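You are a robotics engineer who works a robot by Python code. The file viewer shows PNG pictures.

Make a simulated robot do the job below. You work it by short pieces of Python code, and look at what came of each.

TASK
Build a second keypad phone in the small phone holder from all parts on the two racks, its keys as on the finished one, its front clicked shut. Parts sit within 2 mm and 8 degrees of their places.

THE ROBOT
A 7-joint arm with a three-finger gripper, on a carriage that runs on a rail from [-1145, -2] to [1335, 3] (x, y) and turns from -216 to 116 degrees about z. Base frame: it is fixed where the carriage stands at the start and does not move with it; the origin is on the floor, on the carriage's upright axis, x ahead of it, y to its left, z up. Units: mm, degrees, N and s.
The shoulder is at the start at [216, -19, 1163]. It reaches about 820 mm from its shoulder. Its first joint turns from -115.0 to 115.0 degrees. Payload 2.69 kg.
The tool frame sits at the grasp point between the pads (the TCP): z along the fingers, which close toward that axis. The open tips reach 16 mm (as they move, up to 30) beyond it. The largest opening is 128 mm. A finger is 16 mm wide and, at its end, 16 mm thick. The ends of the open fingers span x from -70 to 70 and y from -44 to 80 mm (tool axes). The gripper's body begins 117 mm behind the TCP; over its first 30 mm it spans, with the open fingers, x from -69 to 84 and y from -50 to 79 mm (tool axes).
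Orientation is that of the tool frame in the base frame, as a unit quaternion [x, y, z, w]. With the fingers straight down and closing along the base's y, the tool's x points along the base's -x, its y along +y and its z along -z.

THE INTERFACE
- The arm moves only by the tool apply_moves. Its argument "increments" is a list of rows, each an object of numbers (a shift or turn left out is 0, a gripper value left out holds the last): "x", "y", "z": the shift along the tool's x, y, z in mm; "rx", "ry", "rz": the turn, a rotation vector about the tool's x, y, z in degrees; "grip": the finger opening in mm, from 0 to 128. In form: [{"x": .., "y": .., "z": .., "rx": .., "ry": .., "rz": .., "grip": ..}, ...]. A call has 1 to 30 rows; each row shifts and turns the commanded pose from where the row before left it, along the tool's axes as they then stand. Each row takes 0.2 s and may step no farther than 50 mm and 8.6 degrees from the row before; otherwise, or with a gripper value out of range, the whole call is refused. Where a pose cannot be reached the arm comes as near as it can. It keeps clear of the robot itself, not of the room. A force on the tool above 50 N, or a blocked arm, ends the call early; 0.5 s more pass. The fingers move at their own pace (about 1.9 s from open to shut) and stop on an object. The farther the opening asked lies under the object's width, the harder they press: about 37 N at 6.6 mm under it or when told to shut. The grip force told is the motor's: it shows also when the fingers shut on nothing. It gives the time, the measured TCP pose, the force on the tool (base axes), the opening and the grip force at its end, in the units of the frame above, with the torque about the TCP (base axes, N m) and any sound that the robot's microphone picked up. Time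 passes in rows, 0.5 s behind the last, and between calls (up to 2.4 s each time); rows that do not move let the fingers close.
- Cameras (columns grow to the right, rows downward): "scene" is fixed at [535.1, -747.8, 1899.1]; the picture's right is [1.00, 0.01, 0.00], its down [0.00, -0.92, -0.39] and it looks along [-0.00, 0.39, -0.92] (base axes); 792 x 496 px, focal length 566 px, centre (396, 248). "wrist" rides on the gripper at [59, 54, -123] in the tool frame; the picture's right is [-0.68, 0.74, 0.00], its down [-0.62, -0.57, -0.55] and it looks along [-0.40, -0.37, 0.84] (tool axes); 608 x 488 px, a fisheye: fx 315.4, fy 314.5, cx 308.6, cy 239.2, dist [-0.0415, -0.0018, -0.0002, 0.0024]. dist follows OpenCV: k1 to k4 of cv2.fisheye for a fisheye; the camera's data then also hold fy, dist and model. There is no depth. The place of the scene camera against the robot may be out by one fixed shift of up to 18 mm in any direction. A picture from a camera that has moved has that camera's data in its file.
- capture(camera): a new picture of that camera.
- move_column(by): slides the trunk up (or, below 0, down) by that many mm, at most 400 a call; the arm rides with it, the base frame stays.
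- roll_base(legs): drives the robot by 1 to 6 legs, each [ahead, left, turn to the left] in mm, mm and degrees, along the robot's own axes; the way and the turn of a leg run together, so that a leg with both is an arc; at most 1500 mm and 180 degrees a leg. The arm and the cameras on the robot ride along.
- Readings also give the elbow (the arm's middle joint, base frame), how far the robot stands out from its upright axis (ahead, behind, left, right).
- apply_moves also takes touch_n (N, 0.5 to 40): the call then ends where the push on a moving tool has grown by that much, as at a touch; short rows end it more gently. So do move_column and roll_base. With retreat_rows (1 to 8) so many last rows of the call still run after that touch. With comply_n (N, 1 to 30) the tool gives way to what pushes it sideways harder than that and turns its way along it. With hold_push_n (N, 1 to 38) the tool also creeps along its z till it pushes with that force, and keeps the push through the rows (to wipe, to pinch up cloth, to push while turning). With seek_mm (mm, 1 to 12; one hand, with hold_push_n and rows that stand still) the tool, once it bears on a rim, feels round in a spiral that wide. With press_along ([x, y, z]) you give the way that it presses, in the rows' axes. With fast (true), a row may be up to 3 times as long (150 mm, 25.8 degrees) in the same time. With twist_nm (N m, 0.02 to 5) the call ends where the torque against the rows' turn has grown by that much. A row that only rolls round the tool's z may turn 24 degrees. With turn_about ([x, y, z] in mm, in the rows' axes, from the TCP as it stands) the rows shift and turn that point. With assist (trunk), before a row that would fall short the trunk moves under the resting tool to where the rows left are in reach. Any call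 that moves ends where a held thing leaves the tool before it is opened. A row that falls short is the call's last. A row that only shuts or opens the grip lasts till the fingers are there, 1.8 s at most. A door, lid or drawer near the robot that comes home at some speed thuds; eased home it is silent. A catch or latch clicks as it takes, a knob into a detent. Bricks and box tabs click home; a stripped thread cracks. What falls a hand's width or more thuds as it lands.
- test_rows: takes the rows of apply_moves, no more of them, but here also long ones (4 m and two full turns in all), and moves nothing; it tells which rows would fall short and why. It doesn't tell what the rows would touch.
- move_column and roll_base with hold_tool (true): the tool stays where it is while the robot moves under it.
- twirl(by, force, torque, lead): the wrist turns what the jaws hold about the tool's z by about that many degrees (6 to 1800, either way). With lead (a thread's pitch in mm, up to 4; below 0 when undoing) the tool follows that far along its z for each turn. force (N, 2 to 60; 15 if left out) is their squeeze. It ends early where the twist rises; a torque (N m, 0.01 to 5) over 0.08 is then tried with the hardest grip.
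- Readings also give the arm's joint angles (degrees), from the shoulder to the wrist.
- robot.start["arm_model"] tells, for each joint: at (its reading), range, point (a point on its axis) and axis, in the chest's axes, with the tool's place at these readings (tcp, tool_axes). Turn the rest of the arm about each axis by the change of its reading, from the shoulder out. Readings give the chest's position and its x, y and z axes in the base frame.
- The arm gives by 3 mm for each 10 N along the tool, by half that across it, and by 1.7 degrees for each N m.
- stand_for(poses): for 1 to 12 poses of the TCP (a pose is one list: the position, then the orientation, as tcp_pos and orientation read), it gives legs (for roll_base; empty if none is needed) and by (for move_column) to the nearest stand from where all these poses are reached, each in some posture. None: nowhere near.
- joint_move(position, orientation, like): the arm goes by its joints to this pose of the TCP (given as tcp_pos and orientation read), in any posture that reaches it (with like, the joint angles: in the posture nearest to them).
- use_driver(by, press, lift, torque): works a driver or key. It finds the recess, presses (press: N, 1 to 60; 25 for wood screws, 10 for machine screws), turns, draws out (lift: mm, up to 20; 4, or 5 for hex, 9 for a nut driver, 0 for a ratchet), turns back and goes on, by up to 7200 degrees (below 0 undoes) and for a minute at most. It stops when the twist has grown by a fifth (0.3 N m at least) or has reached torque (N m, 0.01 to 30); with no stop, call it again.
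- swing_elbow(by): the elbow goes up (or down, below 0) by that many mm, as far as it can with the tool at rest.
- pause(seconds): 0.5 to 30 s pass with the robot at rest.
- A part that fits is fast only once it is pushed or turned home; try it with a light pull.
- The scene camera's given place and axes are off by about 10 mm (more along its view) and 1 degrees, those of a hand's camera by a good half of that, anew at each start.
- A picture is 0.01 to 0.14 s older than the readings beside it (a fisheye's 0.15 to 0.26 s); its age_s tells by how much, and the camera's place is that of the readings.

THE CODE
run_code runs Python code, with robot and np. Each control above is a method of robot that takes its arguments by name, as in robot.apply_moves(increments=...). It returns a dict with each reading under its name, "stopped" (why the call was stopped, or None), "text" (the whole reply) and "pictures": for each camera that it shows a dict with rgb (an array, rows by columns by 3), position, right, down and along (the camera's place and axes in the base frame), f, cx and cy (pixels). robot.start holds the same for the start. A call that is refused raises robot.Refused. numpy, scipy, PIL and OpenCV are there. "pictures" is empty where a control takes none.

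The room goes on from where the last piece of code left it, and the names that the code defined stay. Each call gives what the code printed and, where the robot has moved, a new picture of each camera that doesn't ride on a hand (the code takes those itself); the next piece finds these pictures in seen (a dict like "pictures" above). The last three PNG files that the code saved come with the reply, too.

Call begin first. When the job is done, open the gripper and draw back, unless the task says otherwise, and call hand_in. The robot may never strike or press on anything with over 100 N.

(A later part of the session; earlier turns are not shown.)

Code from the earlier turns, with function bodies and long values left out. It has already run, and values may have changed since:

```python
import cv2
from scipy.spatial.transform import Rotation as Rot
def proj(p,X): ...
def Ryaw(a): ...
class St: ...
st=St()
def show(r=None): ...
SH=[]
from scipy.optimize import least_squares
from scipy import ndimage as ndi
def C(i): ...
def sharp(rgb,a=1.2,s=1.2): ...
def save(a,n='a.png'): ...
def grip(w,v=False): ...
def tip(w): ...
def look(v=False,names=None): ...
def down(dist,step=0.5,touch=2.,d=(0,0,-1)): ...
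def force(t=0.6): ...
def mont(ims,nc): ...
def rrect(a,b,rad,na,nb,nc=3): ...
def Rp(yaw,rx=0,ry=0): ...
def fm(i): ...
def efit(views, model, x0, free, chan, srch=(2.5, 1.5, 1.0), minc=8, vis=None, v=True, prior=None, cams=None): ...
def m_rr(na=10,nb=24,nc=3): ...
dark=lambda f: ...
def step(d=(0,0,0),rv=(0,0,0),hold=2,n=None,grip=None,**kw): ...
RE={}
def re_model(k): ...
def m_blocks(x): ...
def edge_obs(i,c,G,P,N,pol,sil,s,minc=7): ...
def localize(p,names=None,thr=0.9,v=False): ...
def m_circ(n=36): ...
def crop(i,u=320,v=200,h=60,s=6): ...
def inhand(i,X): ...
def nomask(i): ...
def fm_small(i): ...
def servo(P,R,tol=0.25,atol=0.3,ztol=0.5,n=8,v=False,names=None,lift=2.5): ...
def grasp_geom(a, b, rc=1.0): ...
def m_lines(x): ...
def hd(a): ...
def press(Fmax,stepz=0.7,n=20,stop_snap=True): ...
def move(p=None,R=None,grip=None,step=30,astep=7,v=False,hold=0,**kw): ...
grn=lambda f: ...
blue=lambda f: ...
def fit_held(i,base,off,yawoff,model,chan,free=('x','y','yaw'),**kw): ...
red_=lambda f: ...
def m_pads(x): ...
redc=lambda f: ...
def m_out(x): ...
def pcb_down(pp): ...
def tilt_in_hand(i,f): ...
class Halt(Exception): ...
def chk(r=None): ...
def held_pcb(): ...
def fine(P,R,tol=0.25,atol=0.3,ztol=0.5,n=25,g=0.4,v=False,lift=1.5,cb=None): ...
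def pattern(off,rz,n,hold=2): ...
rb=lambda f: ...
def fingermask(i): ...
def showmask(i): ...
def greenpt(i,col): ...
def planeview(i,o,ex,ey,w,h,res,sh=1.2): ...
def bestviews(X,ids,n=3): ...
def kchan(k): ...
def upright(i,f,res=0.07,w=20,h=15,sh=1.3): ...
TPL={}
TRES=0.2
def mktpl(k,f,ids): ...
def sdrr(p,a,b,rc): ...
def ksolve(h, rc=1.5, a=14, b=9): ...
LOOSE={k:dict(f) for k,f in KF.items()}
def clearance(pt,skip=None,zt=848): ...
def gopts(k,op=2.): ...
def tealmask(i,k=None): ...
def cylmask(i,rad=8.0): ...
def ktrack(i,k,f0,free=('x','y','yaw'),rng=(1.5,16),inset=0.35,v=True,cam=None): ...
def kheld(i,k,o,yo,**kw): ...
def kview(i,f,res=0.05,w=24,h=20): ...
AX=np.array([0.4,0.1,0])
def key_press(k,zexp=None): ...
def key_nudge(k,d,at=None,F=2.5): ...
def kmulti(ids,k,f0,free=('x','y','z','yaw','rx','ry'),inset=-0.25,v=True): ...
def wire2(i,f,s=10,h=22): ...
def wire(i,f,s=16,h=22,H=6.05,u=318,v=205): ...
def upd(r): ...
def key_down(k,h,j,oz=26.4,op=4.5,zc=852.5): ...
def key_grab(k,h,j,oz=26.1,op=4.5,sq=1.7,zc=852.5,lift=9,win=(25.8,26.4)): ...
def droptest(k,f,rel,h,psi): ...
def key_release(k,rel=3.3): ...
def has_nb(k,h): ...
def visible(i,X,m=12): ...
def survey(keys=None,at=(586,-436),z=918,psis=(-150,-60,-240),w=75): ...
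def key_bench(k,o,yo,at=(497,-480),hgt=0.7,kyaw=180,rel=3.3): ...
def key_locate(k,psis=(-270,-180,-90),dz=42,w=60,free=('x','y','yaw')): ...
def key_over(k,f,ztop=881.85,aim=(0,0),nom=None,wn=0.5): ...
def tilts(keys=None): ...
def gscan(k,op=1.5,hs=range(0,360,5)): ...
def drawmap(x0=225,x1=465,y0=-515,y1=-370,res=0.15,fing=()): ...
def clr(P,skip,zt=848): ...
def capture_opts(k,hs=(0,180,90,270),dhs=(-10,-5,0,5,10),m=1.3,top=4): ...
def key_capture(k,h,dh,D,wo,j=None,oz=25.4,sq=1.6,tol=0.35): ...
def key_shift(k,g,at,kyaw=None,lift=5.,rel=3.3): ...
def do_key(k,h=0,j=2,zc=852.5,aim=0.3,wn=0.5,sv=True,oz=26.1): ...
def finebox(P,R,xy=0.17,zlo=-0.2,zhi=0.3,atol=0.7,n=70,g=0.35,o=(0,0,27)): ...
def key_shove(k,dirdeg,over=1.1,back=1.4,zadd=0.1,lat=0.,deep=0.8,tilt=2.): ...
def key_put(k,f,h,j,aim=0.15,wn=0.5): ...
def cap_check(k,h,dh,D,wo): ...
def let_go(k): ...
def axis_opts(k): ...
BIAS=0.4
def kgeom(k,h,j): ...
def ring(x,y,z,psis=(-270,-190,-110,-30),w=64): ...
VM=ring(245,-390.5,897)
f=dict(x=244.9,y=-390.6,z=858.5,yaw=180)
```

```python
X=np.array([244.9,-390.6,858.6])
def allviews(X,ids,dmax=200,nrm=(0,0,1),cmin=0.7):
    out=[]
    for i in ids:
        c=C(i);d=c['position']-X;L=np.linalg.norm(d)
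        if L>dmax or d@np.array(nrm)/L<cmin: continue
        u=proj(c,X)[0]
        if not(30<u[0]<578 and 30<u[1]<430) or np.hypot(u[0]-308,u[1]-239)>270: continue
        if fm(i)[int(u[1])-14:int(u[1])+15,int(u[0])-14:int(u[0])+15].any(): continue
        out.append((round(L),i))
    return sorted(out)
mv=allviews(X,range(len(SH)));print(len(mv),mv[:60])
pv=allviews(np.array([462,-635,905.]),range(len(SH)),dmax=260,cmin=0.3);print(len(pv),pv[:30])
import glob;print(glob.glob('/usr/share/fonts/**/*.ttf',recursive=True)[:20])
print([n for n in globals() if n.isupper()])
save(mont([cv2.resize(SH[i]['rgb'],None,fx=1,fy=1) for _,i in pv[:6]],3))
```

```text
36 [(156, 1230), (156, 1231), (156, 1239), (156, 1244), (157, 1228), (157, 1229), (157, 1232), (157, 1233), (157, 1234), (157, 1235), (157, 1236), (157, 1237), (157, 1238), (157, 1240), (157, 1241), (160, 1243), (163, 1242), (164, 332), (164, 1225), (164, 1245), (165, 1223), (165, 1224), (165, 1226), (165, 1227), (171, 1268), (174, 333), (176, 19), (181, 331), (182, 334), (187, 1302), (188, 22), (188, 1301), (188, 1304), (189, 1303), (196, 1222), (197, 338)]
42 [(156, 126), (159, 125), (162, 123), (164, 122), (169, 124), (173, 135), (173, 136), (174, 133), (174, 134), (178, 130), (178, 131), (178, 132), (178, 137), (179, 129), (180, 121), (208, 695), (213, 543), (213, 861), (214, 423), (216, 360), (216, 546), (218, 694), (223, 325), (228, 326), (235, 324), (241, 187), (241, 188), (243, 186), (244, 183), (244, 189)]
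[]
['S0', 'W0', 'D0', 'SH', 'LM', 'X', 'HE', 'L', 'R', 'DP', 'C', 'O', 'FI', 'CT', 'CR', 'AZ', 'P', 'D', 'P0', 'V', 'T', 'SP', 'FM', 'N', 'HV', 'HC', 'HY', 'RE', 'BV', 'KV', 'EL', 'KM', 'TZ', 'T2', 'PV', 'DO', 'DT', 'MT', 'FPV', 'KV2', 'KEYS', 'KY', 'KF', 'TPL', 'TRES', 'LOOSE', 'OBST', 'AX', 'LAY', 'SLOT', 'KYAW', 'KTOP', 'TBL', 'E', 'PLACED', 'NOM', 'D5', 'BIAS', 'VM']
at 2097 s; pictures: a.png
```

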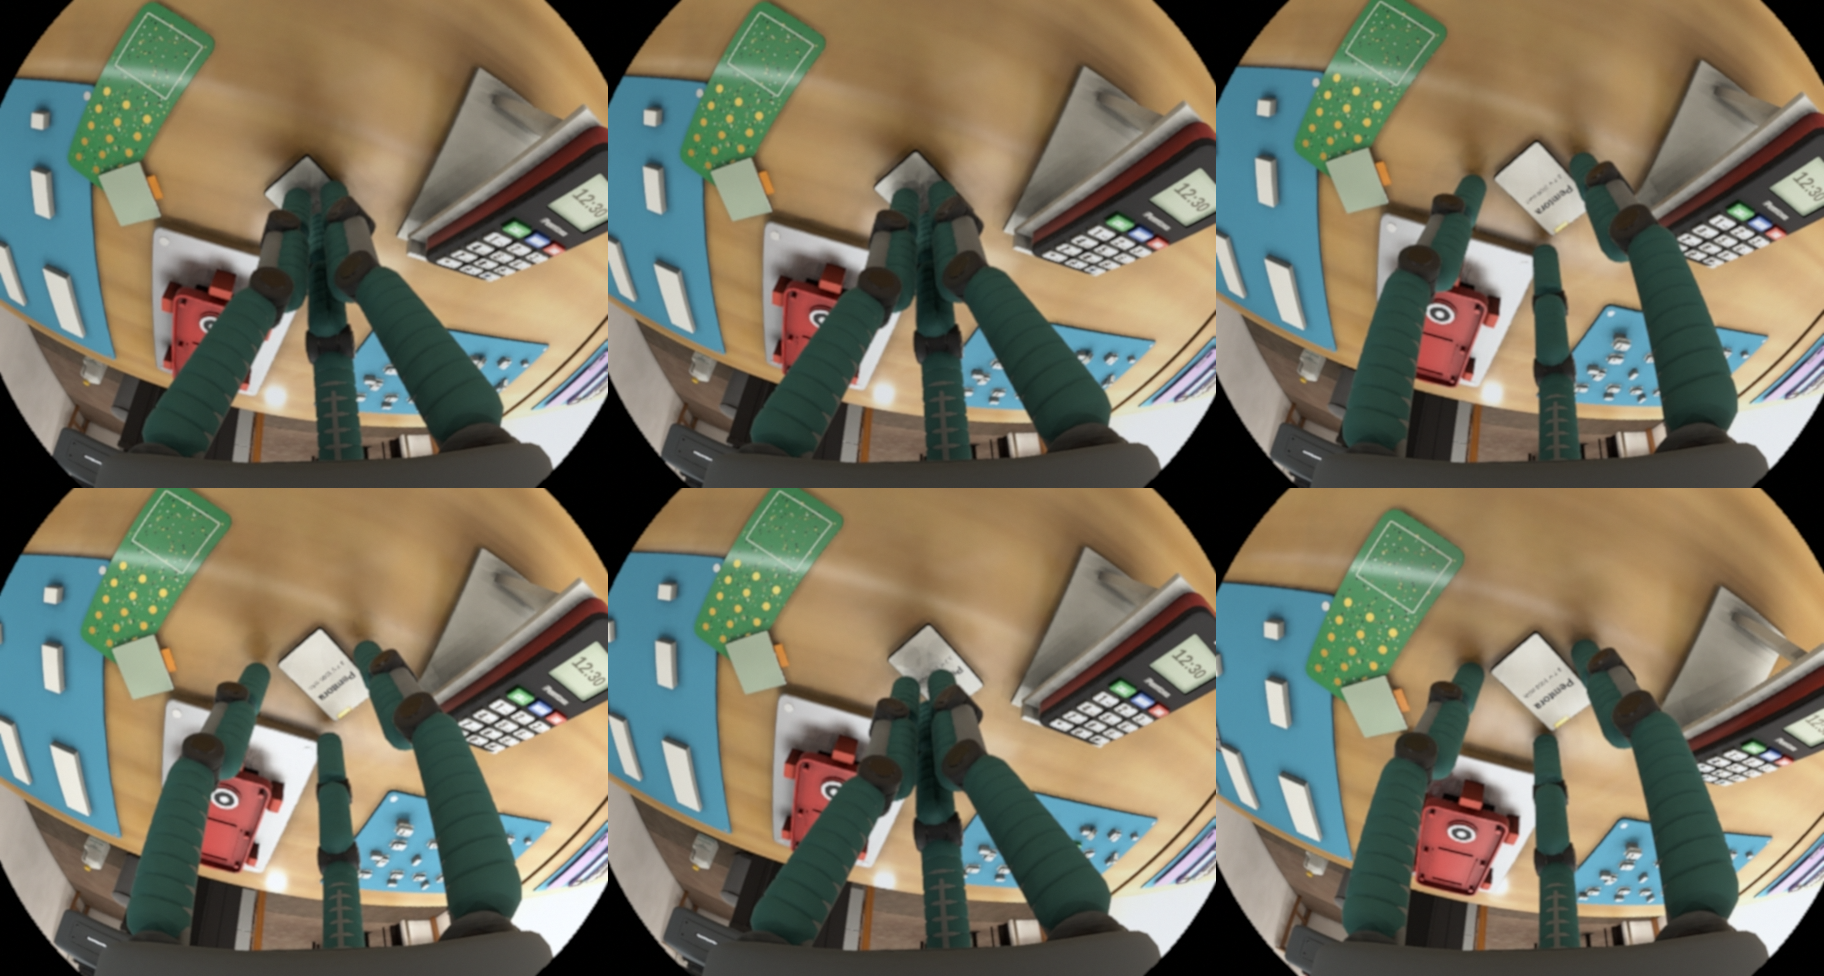

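```python
import scipy.sparse as sp, scipy.sparse.linalg as spl
def superres(ids,f,ch=0,sig=1.0,lam=0.03,res=0.15,W=16,H=11,iters=3,Rk=None):
    Rk=Rp(f['yaw'],f.get('rx',0),f.get('ry',0)) if Rk is None else Rk;o=np.array([f['x'],f['y'],f['z']])
    u=np.arange(-W/2,W/2,res)+res/2;v=np.arange(H/2,-H/2,-res)-res/2;U,V=np.meshgrid(u,v);L=np.c_[U.ravel(),V.ravel(),0*U.ravel()]
    n=len(L);off={i:np.zeros(2) for i in ids}
    def sample(i,d):
        uv=proj(C(i),(L+[d[0],d[1],0])@Rk.T+o);return ndi.map_coordinates(SH[i]['rgb'][...,ch].astype(np.float32),[uv[:,1],uv[:,0]],order=3)
    sel=(np.abs(L[:,0])<6.4)&(np.abs(L[:,1])<3.9)
    def nz(a): return (a-a[sel].mean())/a[sel].std()
    for it in range(iters):
        T=np.mean([nz(sample(i,off[i])) for i in ids],0)
        for i in ids:
            Gs=ndi.spline_filter(SH[i]['rgb'][...,ch].astype(np.float32),3);c=C(i)
            def r(d):
                uv=proj(c,(L[sel][::3]+[d[0]-10,d[1]-10,0])@Rk.T+o);g=ndi.map_coordinates(Gs,[uv[:,1],uv[:,0]],order=3,prefilter=False);return (g-g.mean())/g.std()-T[sel][::3]
            off[i]=least_squares(r,off[i]+10,diff_step=0.003).x-10
        m=np.mean(list(off.values()),0)
        for i in ids: off[i]-=m
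    T=np.mean([nz(sample(i,off[i])) for i in ids],0)
    A=[];b=[]
    for i in ids:
        s=sample(i,off[i]);co=np.linalg.lstsq(np.c_[T[sel],np.ones(sel.sum()),L[sel,:2]],s[sel],rcond=None)[0]
        uv=proj(C(i),(L+[*off[i],0])@Rk.T+o);inn=(np.abs(L[:,0])<6.3)&(np.abs(L[:,1])<3.8)
        px,ix=np.unique(np.round(uv[inn]).astype(int),axis=0,return_index=True);Lp=L[inn][ix]
        d2=((px[:,None]-uv[None])**2).sum(2);Wt=np.exp(-d2/(2*sig**2))*(d2<(3.2*sig)**2);Wt/=Wt.sum(1,keepdims=True)
        A.append(sp.csr_matrix(Wt));b.append((SH[i]['rgb'][px[:,1],px[:,0],ch]-co[1]-Lp[:,:2]@co[2:])/co[0])
    A=sp.vstack(A);b=np.concatenate(b);h,w=U.shape
    Dx=sp.kron(sp.eye(h),sp.diags([-1,1],[0,1],shape=(w-1,w)));Dy=sp.kron(sp.diags([-1,1],[0,1],shape=(h-1,h)),sp.eye(w))
    x=spl.lsqr(sp.vstack([A,lam*Dx,lam*Dy]),np.r_[b,np.zeros(Dx.shape[0]+Dy.shape[0])],iter_lim=500)[0]
    print('rms',np.sqrt(np.mean((A@x-b)**2)).round(3))
    return T.reshape(h,w),x.reshape(h,w)
def g8(a,s=5,lo=-1.8,hi=2.2): return cv2.cvtColor(cv2.resize(np.clip((a-lo)/(hi-lo)*255,0,255).astype(np.uint8),None,fx=s,fy=s,interpolation=cv2.INTER_CUBIC),cv2.COLOR_GRAY2RGB)
f=dict(x=244.9,y=-390.6,z=858.65,yaw=180);ids=[i for _,i in mv]
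T,x1=superres(ids,f,sig=1.0,lam=0.1);_,x2=superres(ids,f,sig=1.2,lam=0.05)
save(mont([g8(T),g8(x1),g8(x2)],3));SRM=(T,x1)
```

```text
rms 0.09
rms 0.091
at 2097 s; pictures: a.png
```

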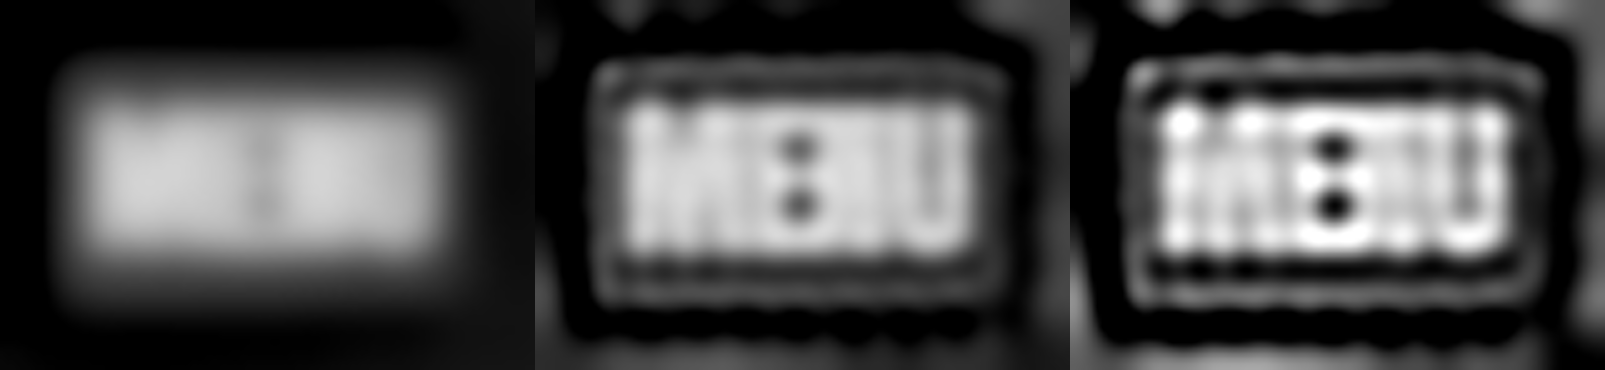

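```python
bg=lambda f:(f[...,2]-f[...,1])*2
g=efit(VM+[332,333,331,334,19,22],m_rr(8,6,1),dict(x=244.9,y=-390.6,z=858.6,yaw=180,a=13.6,b=8.75,r=1.5),['x','y','yaw','a','b'],bg,srch=(1.2,0.8),minc=5,vis=lambda d:d<-0.1)
f=dict(x=244.9,y=-390.65,z=858.6,yaw=180.)
TPL['MENU']=np.mean([upright(i,f,TRES,20,15,0).astype(np.float32) for i in VM+[332,333,331,334,19,22]],0)
LOOSE['MENU']=dict(f)
save(cv2.resize(TPL['MENU'].astype(np.uint8),(600,450)),'c.png')
```

```text
{'x': 245.1, 'y': -390.6, 'z': 858.6, 'yaw': 180.25, 'a': 13.89, 'b': 8.75, 'r': 1.5, '_n': 144.0, '_mad': 0.08}
at 2097 s; pictures: c.png
```

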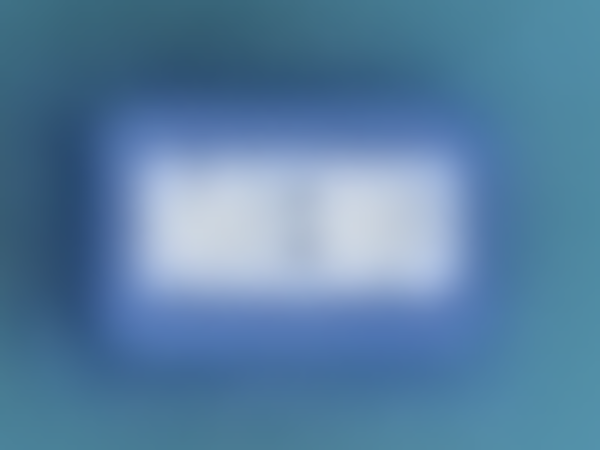

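```python
f=dict(x=245.0,y=-390.6,z=858.6,yaw=180.15)
TPL['MENU']=np.mean([upright(i,f,TRES,20,15,0).astype(np.float32) for i in VM+[332,333,331,334,19,22]],0)
LOOSE['MENU']=dict(f)
out=do_key('MENU',aim=0.65,oz=26.05,wn=0.6)
```

```text
MENU room 17.6
servo 2 e [ 0.25  0.25 -0.64] rv [ 0.01 -0.16  0.03]
fine 0 True [0.41, -0.32, 0.15, 0.01]
w 12.5 ff 2.7 closed [ 2.04  1.52 25.27] -28.1 ncc 0.71
fine 3 True [-0.5, -0.05, -0.19, 0.91]
w 12.4 ff 3.3 closed [ 0.91  0.6  26.18] -32.7 ncc 0.77
MENU 1316 xyz [ 246.58 -391.44  867.48] yaw -177.3 ncc 0.742 n 498 hand [ 0.92  0.6  26.18] yo -32.4
neighbours ['1', '5', '2'] ztop 881.7742608704274
servo 2 e [0.47 0.22 0.11] rv [-0.33  0.13 -0.29]
MENU 1319 xyz [ 584.94 -461.41  884.66] yaw -180.5 ncc 0.899 n 506 hand [ 1.01  0.5  26.18] yo -32.1
finebox 18 True [ 0.15 -0.03  0.04] [-0.21  0.05 -0.43]
MENU 1338 xyz [ 585.54 -461.37  881.82] yaw -180.4 ncc 0.904 n 509 hand [ 1.06  0.5  26.18] yo -32.0
err meas [-0.38 -0.1 ] -0.5 blend [ -0.5   -0.03 881.82]
MENU 1340 xyz [ 586.06 -461.09  879.75] yaw 182.3 ncc 0.985 n 650 hand [ 1.79 -0.09 34.78] yo -29.3
landed err [0.14 0.18] 2.2
3     3 d [ 0.03 -0.09  0.18] dyaw -1.5 ncc 0.88
1     3 d [ 0.18 -0.26  0.16] dyaw -0.4 ncc 0.94
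#     3 d [0.03 0.11 0.08] dyaw 0.8 ncc 0.88
6     3 d [-0.14  0.03  0.19] dyaw 0.5 ncc 0.90
*     3 d [0.14 0.23 0.13] dyaw -1.0 ncc 0.92
4     3 d [-0.23 -0.07  0.26] dyaw 1.1 ncc 0.95
5     3 d [ 0.25 -0.29  0.23] dyaw -2.3 ncc 0.94
2     3 d [-0.07  0.08  0.15] dyaw 0.0 ncc 0.91
8     3 d [0.1  0.07 0.12] dyaw -2.3 ncc 0.94
0     3 d [0.38 0.03 0.21] dyaw 0.5 ncc 0.93
MENU  3 d [0.04 0.23 0.06] dyaw 0.9 ncc 0.97
at 2155 s; pictures: scene, a.png, b.png
```

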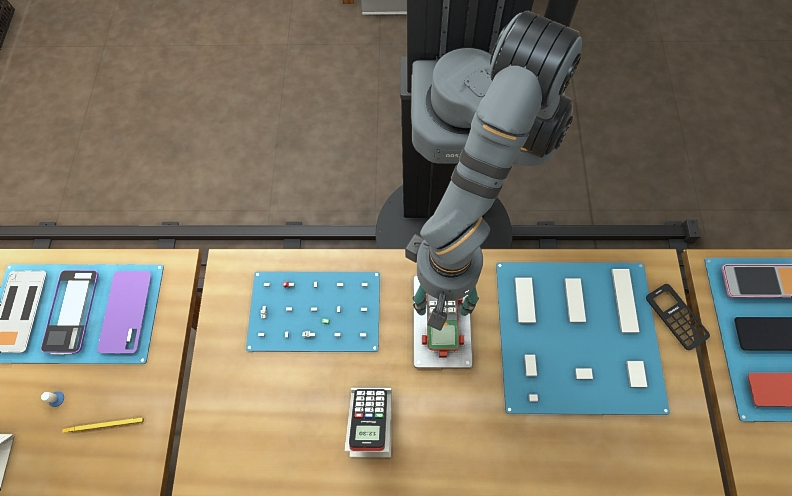

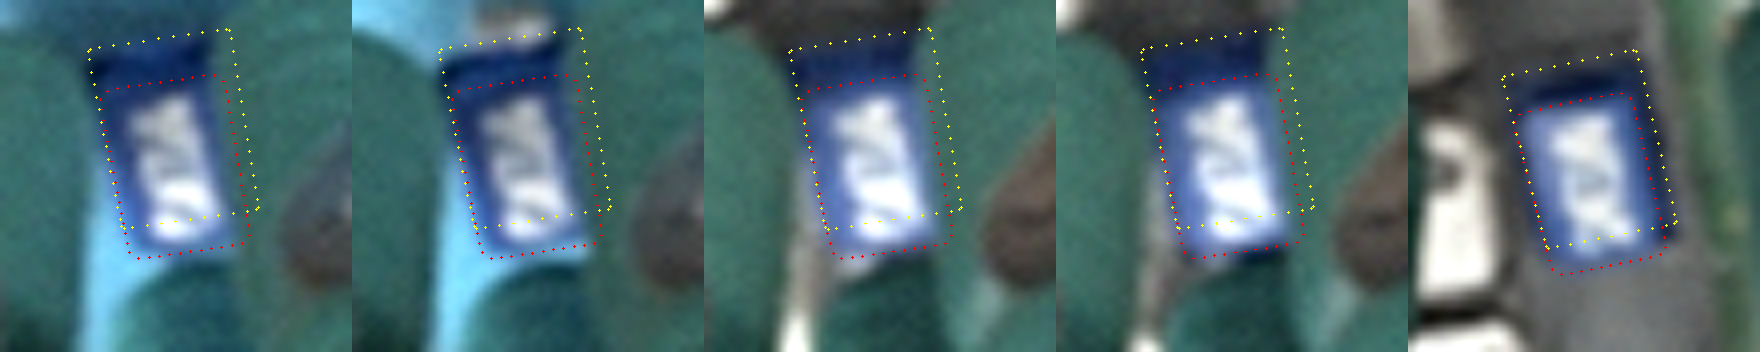

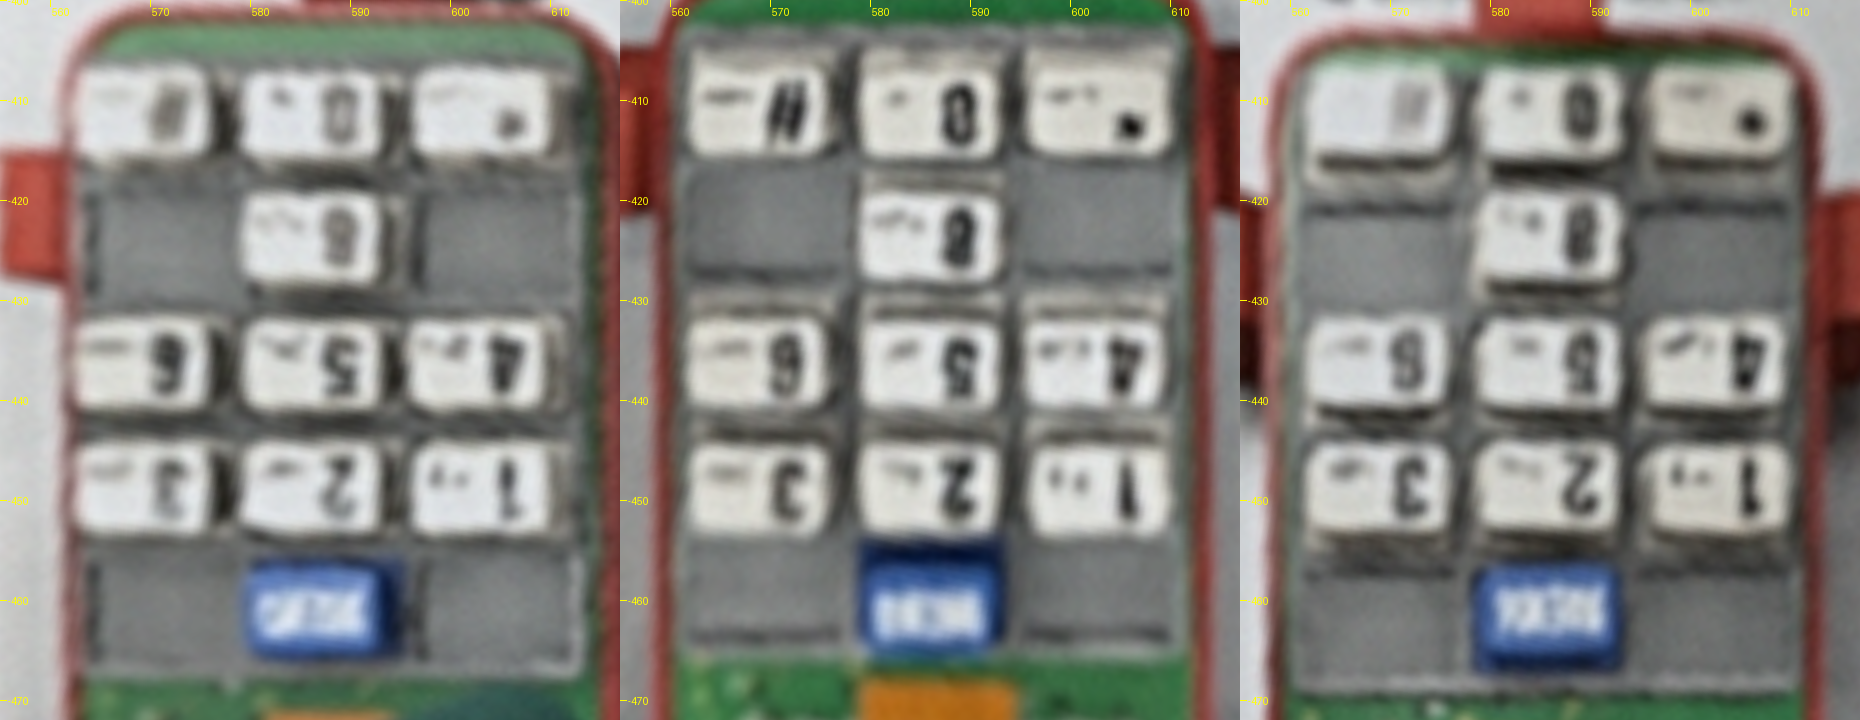

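```python
f=LOOSE['CALL'];VC=ring(f['x'],f['y'],890)
gb=lambda f:(f[...,1]-f[...,2])*2
g=efit(VC,m_rr(8,6,1),dict(x=f['x'],y=f['y'],z=850.6,yaw=f['yaw'],a=13.6,b=8.75,r=1.5),['x','y','yaw','a','b'],gb,srch=(1.5,1.0,0.8),minc=5,vis=lambda d:d<-0.1)
g2=kmulti(VC,'CALL',dict(x=f['x'],y=f['y'],z=850.6,yaw=f['yaw']),free=('x','y','yaw'))
save(mont([kview(i,g) for i in VC],4))
```

```text
{'x': 364.34, 'y': -462.92, 'z': 850.6, 'yaw': 170.92, 'a': 13.08, 'b': 8.29, 'r': 1.5, '_n': 62.0, '_mad': 0.08}
CALL {'x': 364.28, 'y': -462.87, 'z': 850.6, 'yaw': 171.77, 'rx': 0.0, 'ry': 0.0, 'ncc': 0.95}
at 2168 s; pictures: scene, a.png
```

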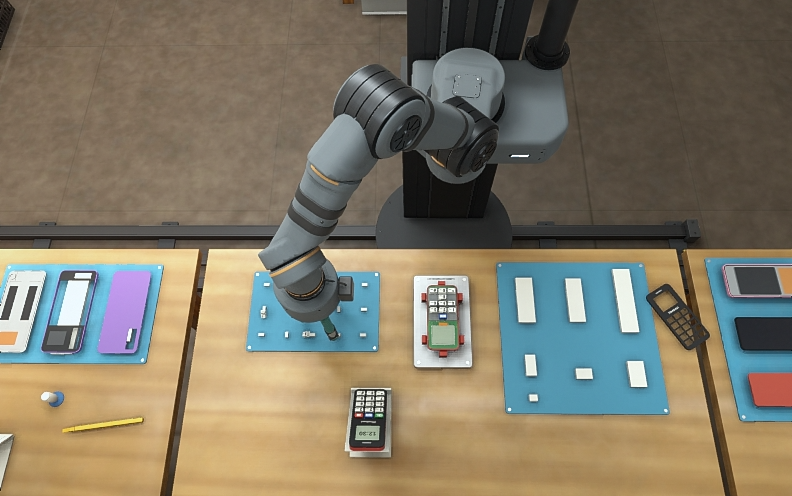

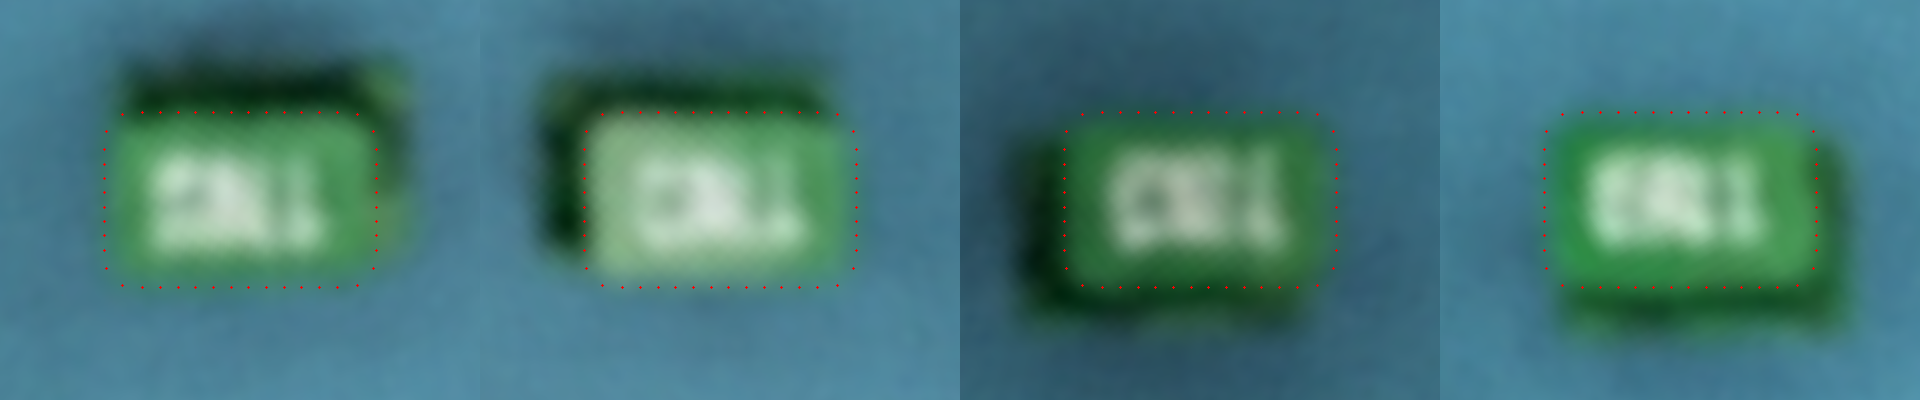

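```python
LOOSE['CALL']=dict(x=364.31,y=-462.9,z=850.6,yaw=171.3)
TPL['CALL']=0.5*TPL['CALL']+0.5*np.mean([upright(i,LOOSE['CALL'],TRES,20,15,0).astype(np.float32) for i in VC],0)
out=do_key('CALL',aim=0.6,oz=26.1,wn=0.6)
```

```text
CALL room 4.5
servo 2 e [-1.    0.55  0.57] rv [0.12 0.08 0.61]
fine 1 True [-0.01, 0.3, -0.04, 0.59]
w 12.5 ff 2.2 closed [ 1.11  0.37 26.27] -32.1 ncc 0.87
CALL 1354 xyz [ 364.18 -462.91  859.06] yaw -191.6 ncc 0.860 n 522 hand [ 1.09  0.37 26.27] yo -32.3
neighbours ['1', '4', 'MENU'] ztop 881.677918617716
servo 2 e [-0.9  -0.3   0.79] rv [-0.2   0.12 -0.3 ]
CALL 1357 xyz [ 603.35 -460.81  883.89] yaw -181.0 ncc 0.877 n 525 hand [ 1.13  0.32 26.27] yo -32.5
finebox 44 True [ 0.12 -0.    0.16] [-0.17  0.08 -0.27]
CALL 1402 xyz [ 602.57 -461.2   881.84] yaw -180.9 ncc 0.872 n 526 hand [ 1.18  0.33 26.27] yo -32.4
err meas [-0.35  0.04] -1.0 blend [ -0.48   0.   881.84]
CALL 1404 xyz [ 603.13 -461.16  879.75] yaw 181.9 ncc 0.970 n 650 hand [ 1.35  1.24 34.96] yo -29.6
landed err [0.21 0.07] 1.8
3     3 d [-0.01 -0.07  0.09] dyaw -1.0 ncc 0.87
1     3 d [ 0.15 -0.17  0.08] dyaw -0.5 ncc 0.94
#     3 d [-0.    0.14  0.17] dyaw 0.6 ncc 0.88
6     3 d [-0.15  0.03  0.2 ] dyaw -0.1 ncc 0.90
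*     3 d [0.19 0.18 0.11] dyaw -1.0 ncc 0.93
4     3 d [-0.21 -0.04  0.18] dyaw 0.8 ncc 0.96
5     3 d [ 0.22 -0.21  0.2 ] dyaw -1.5 ncc 0.93
2     3 d [-0.08  0.06  0.08] dyaw 0.2 ncc 0.91
8     3 d [0.1  0.07 0.09] dyaw -1.3 ncc 0.94
0     3 d [0.37 0.11 0.2 ] dyaw -0.1 ncc 0.92
MENU  3 d [0.06 0.26 0.11] dyaw 1.0 ncc 0.98
CALL  2 d [0.23 0.32 0.26] dyaw 0.8 ncc 0.96
at 2247 s; pictures: scene, a.png, b.png
```

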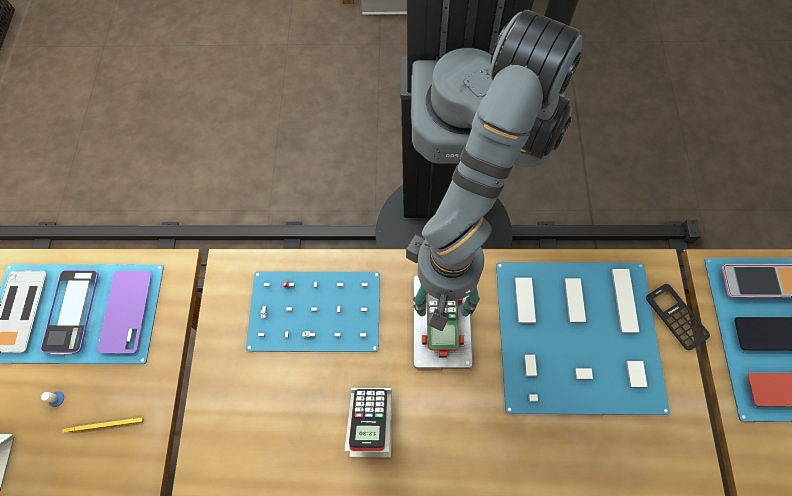

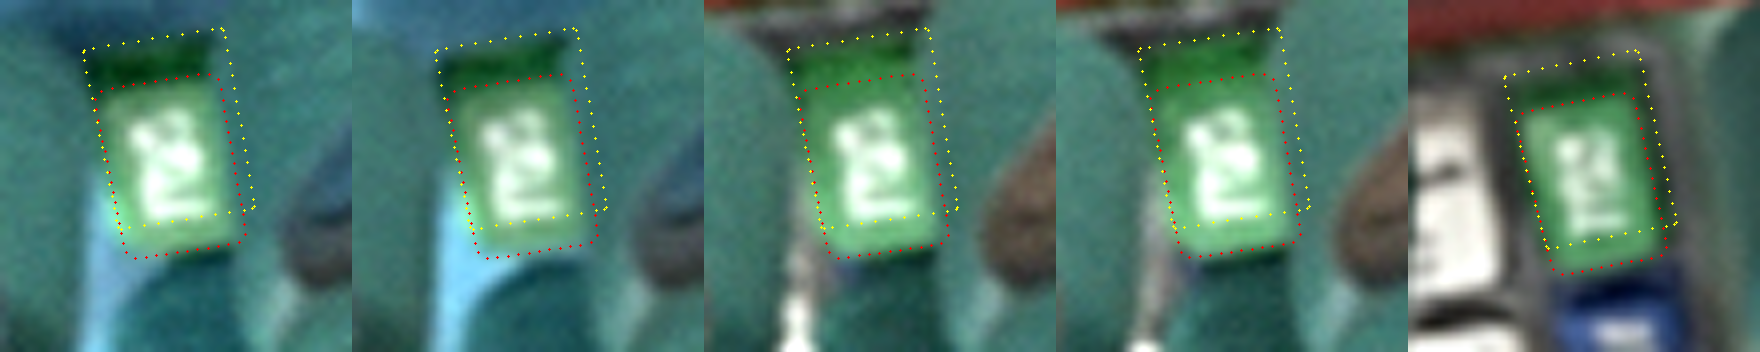

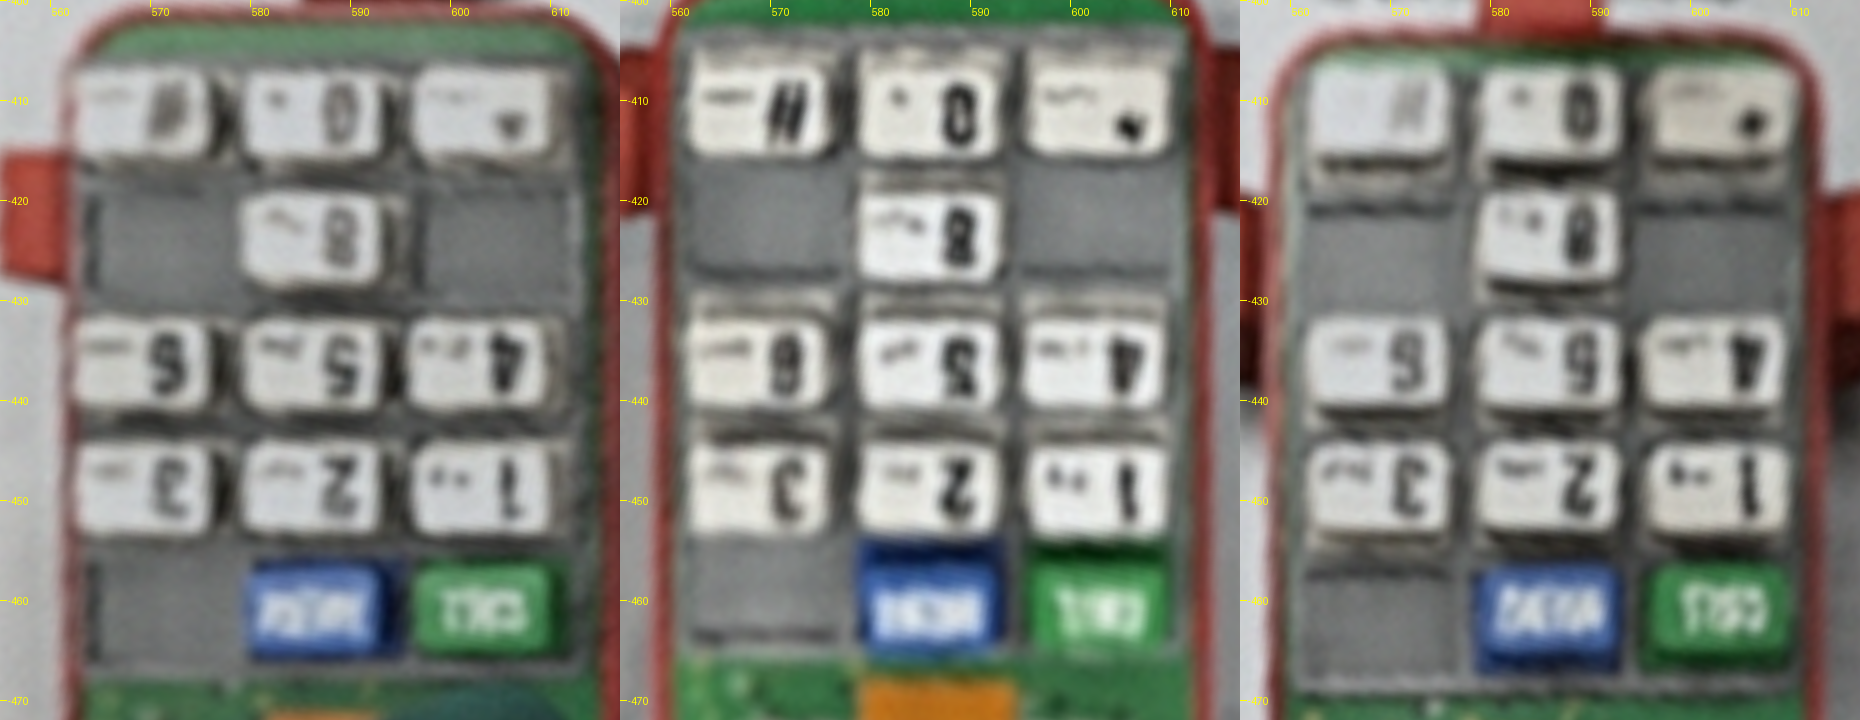

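```python
V9=ring(329,-489,896,psis=(-30,-90,-150,-210,-270))
def keywire(f):
    R=Rp(f['yaw'],f.get('rx',0),f.get('ry',0));o=np.array([f['x'],f['y'],f['z']])
    A=rrect(13.6,8.75,1.2,14,9,2)[0];B=rrect(15,10.5,.3,15,10,1)[0]
    return A@R.T+o,(B+[0,0,-6.05])@R.T+o
def lean_view(i,f,s=11,h=17,post=None):
    c=C(i);u,v=proj(c,[f['x'],f['y'],f['z']-2])[0].astype(int);im=SH[i]['rgb'][v-h:v+h,u-h:u+h].astype(np.float32);im=np.clip(im*235/np.percentile(im.max(2),97),0,255).astype(np.uint8)
    im=cv2.resize(sharp(im,1.0),None,fx=s,fy=s,interpolation=cv2.INTER_CUBIC);raw=im.copy()
    A,B=keywire(f);sets=[(A,(255,0,0)),(B,(255,255,0))]
    if post: x=RE[post];sets.append((rrect(x['a'],x['b'],0.05,10,6,1)[0]+[x['x'],x['y'],852.45],(0,255,0)))
    for P,col in sets:
        for q in (proj(c,P)-[u-h,v-h]+0.5)*s: cv2.circle(im,(int(q[0]),int(q[1])),1,col,-1)
    return np.vstack([raw,im])
def lean_pose(post,dirdeg,th,yaw,lat=0.,twist=0.):
    # key leans on the post's end that faces heading dirdeg, at angle th
    x=RE[post];e=hd(dirdeg);edge=np.array([x['x'],x['y'],0])+e*max(x['a'],x['b'])/2
    e2=hd(dirdeg+twist);foot=edge+e2*7.95/np.tan(np.radians(th))+hd(dirdeg+90)*lat+[0,0,844.5]
    up=-e2*np.cos(np.radians(th))+np.array([0,0,np.sin(np.radians(th))]);n=e2*np.sin(np.radians(th))+np.array([0,0,np.cos(np.radians(th))])
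    c=foot+up*7.5+n*6.05;sg=1 if hd(yaw)@e>0 else -1
    return dict(x=c[0],y=c[1],z=c[2],yaw=dirdeg+twist+(0 if sg>0 else 180),rx=0,ry=sg*th)
f9=lean_pose('q22',180,38,180);print(f9)
save(np.hstack([lean_view(i,f9,post='q22') for i in V9]))
```

```text
{'x': np.float64(327.3847927503952), 'y': np.float64(-490.42299418937347), 'z': np.float64(853.8849261242631), 'yaw': 180.0, 'rx': 0, 'ry': 38}
at 2266 s; pictures: scene, a.png
```

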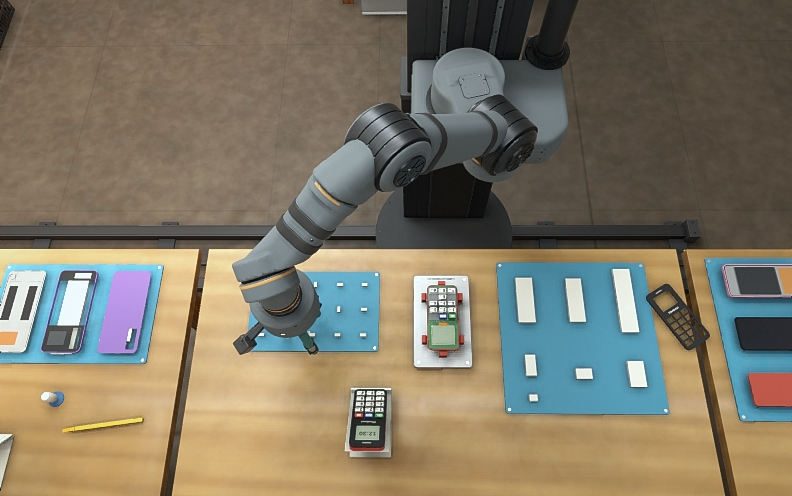

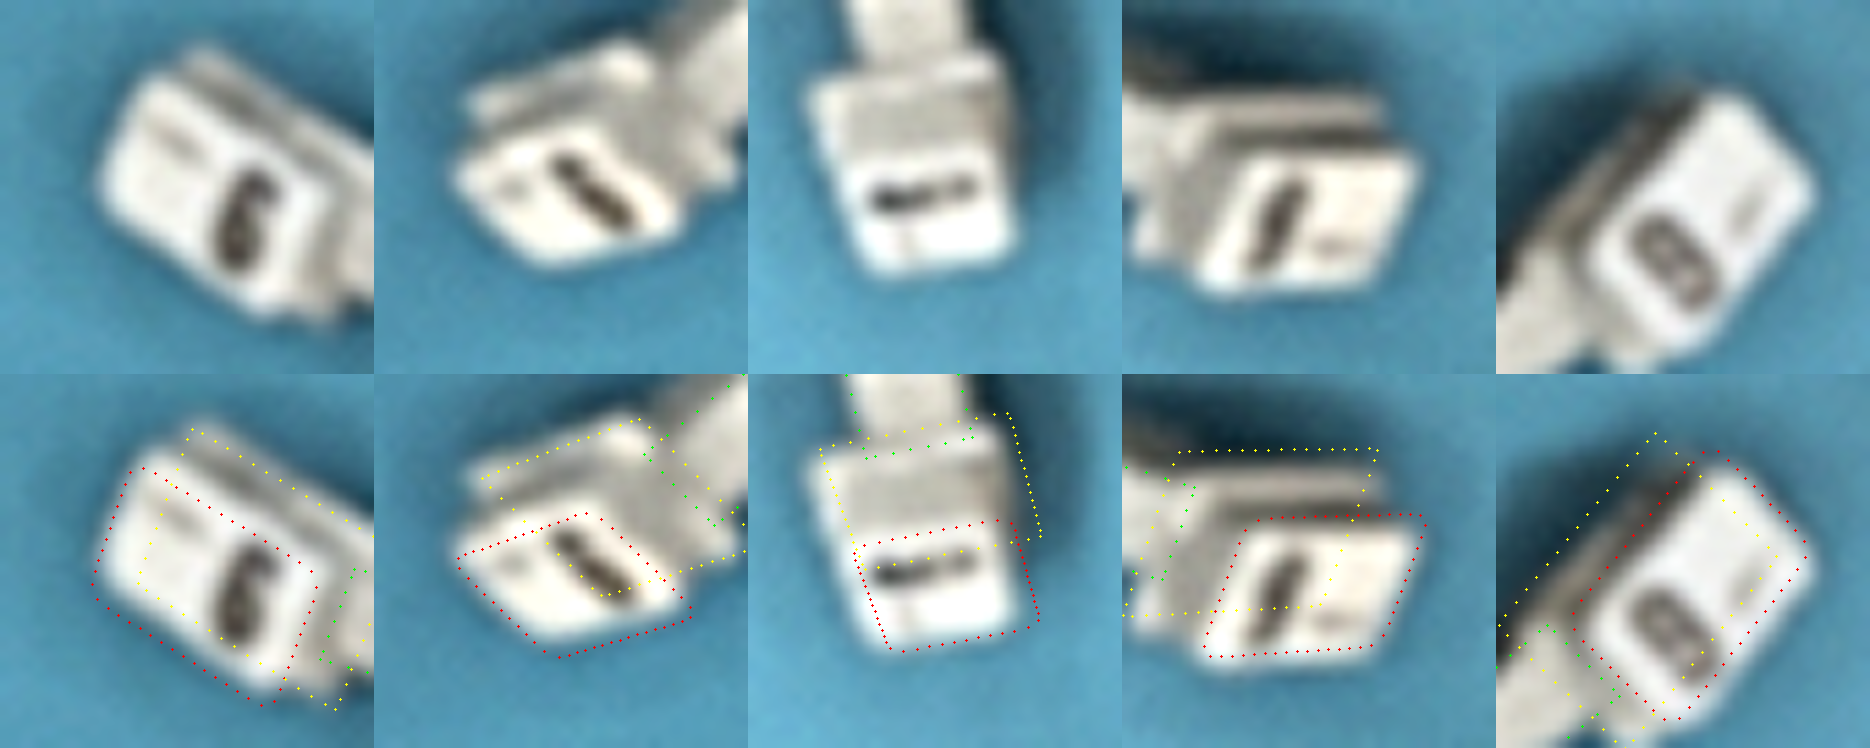

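```python
def lean_fit(views,f0,chan):
    return efit(views,m_rr(8,6,1),dict(f0,a=13.6,b=8.75,r=1.3),['x','y','z','yaw','ry'],chan,srch=(1.5,1.0),minc=8,vis=lambda d:d<-0.05,prior={'ry':(f0['ry'],4),'z':(f0['z'],0.3)})
whitech=lambda f:f[...,0]
g9=lean_fit(V9,dict(f9,y=-489.5),whitech)
def foot_of(f,dirdeg):
    R=Rp(f['yaw'],f.get('rx',0),f.get('ry',0));P=[np.array([f['x'],f['y'],f['z']])+R@[s*7.5,0,-6.05] for s in(1,-1)]
    return min(P,key=lambda p:p[2])
print(foot_of(g9,180))
def pinch_pose(foot,dirdeg,s=1.0,zt=847.6,tilt=22,wc=14.3):
    e=hd(dirdeg);psi=(dirdeg+30+300)%360-300;R0=Ryaw(psi)
    R=Rot.from_rotvec(-np.cross([0,0,1],e)*tilt,degrees=True).as_matrix()@R0
    o=AX+R0.T@(-e*(wc/2+8)/2);o[2]=tip(wc)-0.55
    X=np.array([foot[0],foot[1],zt])-e*s
    return X-R@o,R,o,psi
T,R,o,psi=pinch_pose(foot_of(g9,180),180);print(T,R[:,2],psi)
save(np.hstack([lean_view(i,g9,post='q22') for i in V9]))
```

```text
{'x': 327.42, 'y': -489.39, 'z': 853.77, 'yaw': 178.67, 'rx': 0.0, 'ry': 39.89, 'a': 13.6, 'b': 8.75, 'r': 1.3, '_n': 82.0, '_mad': 0.08}
[ 325.54 -489.34  844.31]
[ 329.72 -489.46  876.75] [-0.37  0.   -0.93] -150
at 2266 s; pictures: a.png
```

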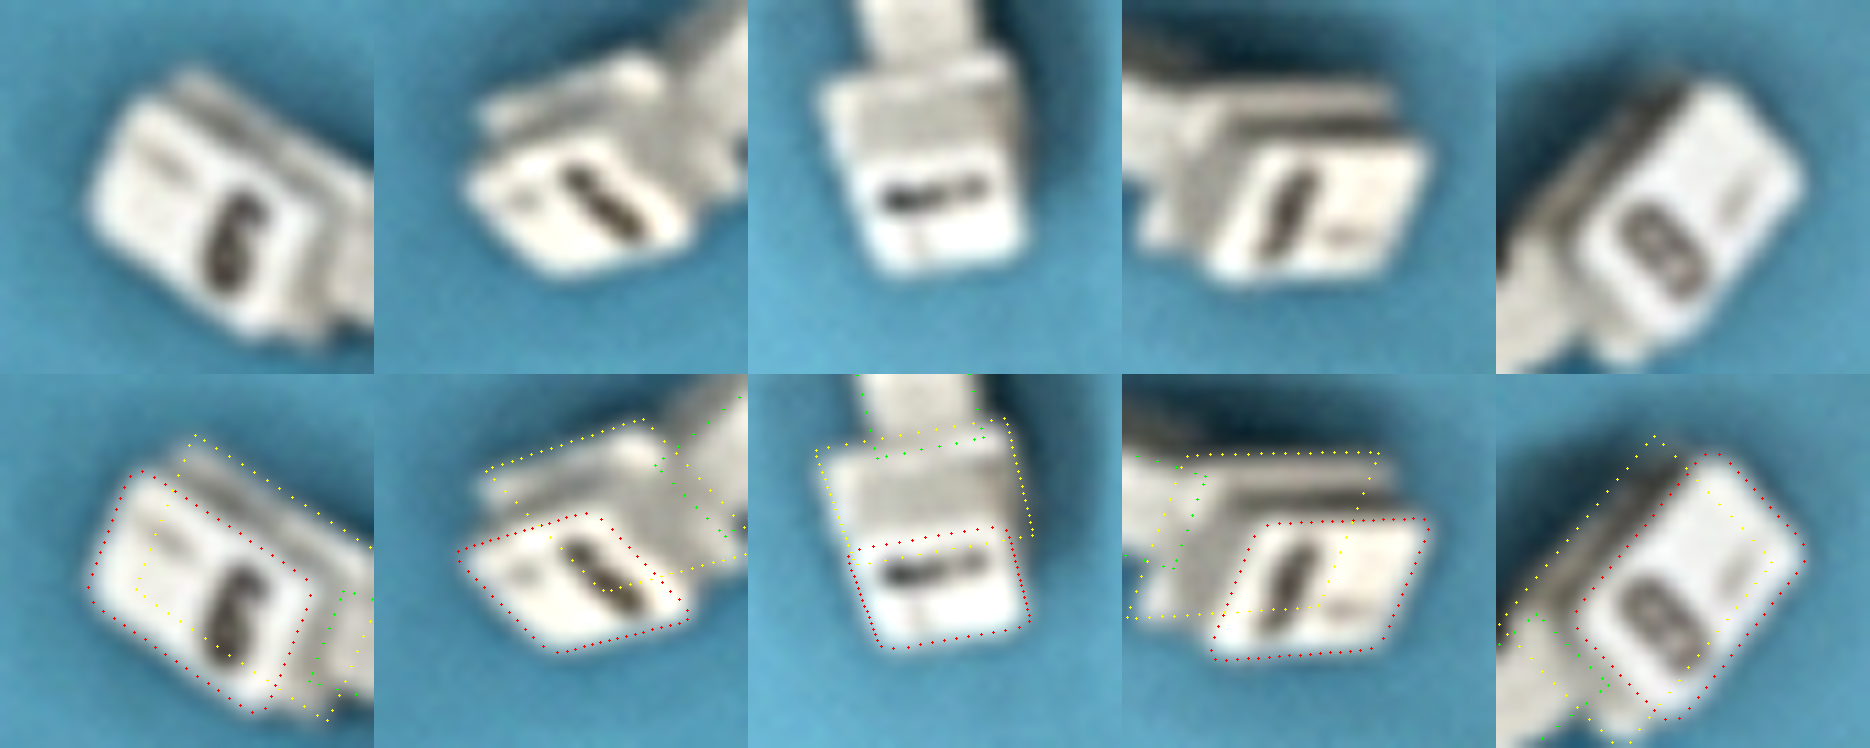

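```python
def pinch(f,dirdeg,post,s=0.6,zt=848.5,wo=20.5,cmd=12.2):
    T,R,o,psi=pinch_pose(foot_of(f,dirdeg),dirdeg,s=s,zt=zt)
    if st.p[2]<900: move((st.p[0],st.p[1],902))
    move((T[0],T[1],902),psi,grip=wo);chk();move((T[0],T[1],T[2]+20),R,hold=2);chk()
    i=servo(T+[0,0,15],R,tol=0.4,ztol=1,atol=0.6,n=5);print('nloc',st.nloc);st.kims=[lean_view(i,f,post=post)]
    r=down(st.vp[2]-T[2]-4,step=1,touch=2.);chk();i=servo(T+[0,0,3.5],R,tol=0.5,ztol=0.6,atol=0.8,n=4,lift=1.5)
    r=down(st.vp[2]-T[2]-0.6,step=0.5,touch=2.)
    if r['stopped']: show();look();print('touch at',st.vp-T);raise Halt('touch')
    i=finebox(T,R,xy=0.4,zlo=-0.3,zhi=0.6,atol=1.5,o=o,n=30);st.kims.append(lean_view(i,f,post=post))
    st.gcmd=cmd;grip(cmd);F=force(0.6);i=look();st.kims.append(lean_view(i,f,post=post));print('w',st.w,'ff',st.r['finger_force'],F)
    st.pin=(T,R,o)
pinch(g9,180,'q22')
save(np.hstack(st.kims))
```

```text
servo 4 e [ 0.71 -0.21  0.06] rv [-0.04  0.05 -0.05]
nloc 76
servo 3 e [ 0.22  0.15 -0.07] rv [-0.05  0.04 -0.04]
finebox 2 True [0.24 0.01 0.19] [ 0.07  0.03 -0.05]
w 13.6 ff 5.5 [ 0.05 -0.04 -0.15]
at 2287 s; pictures: scene, a.png
```

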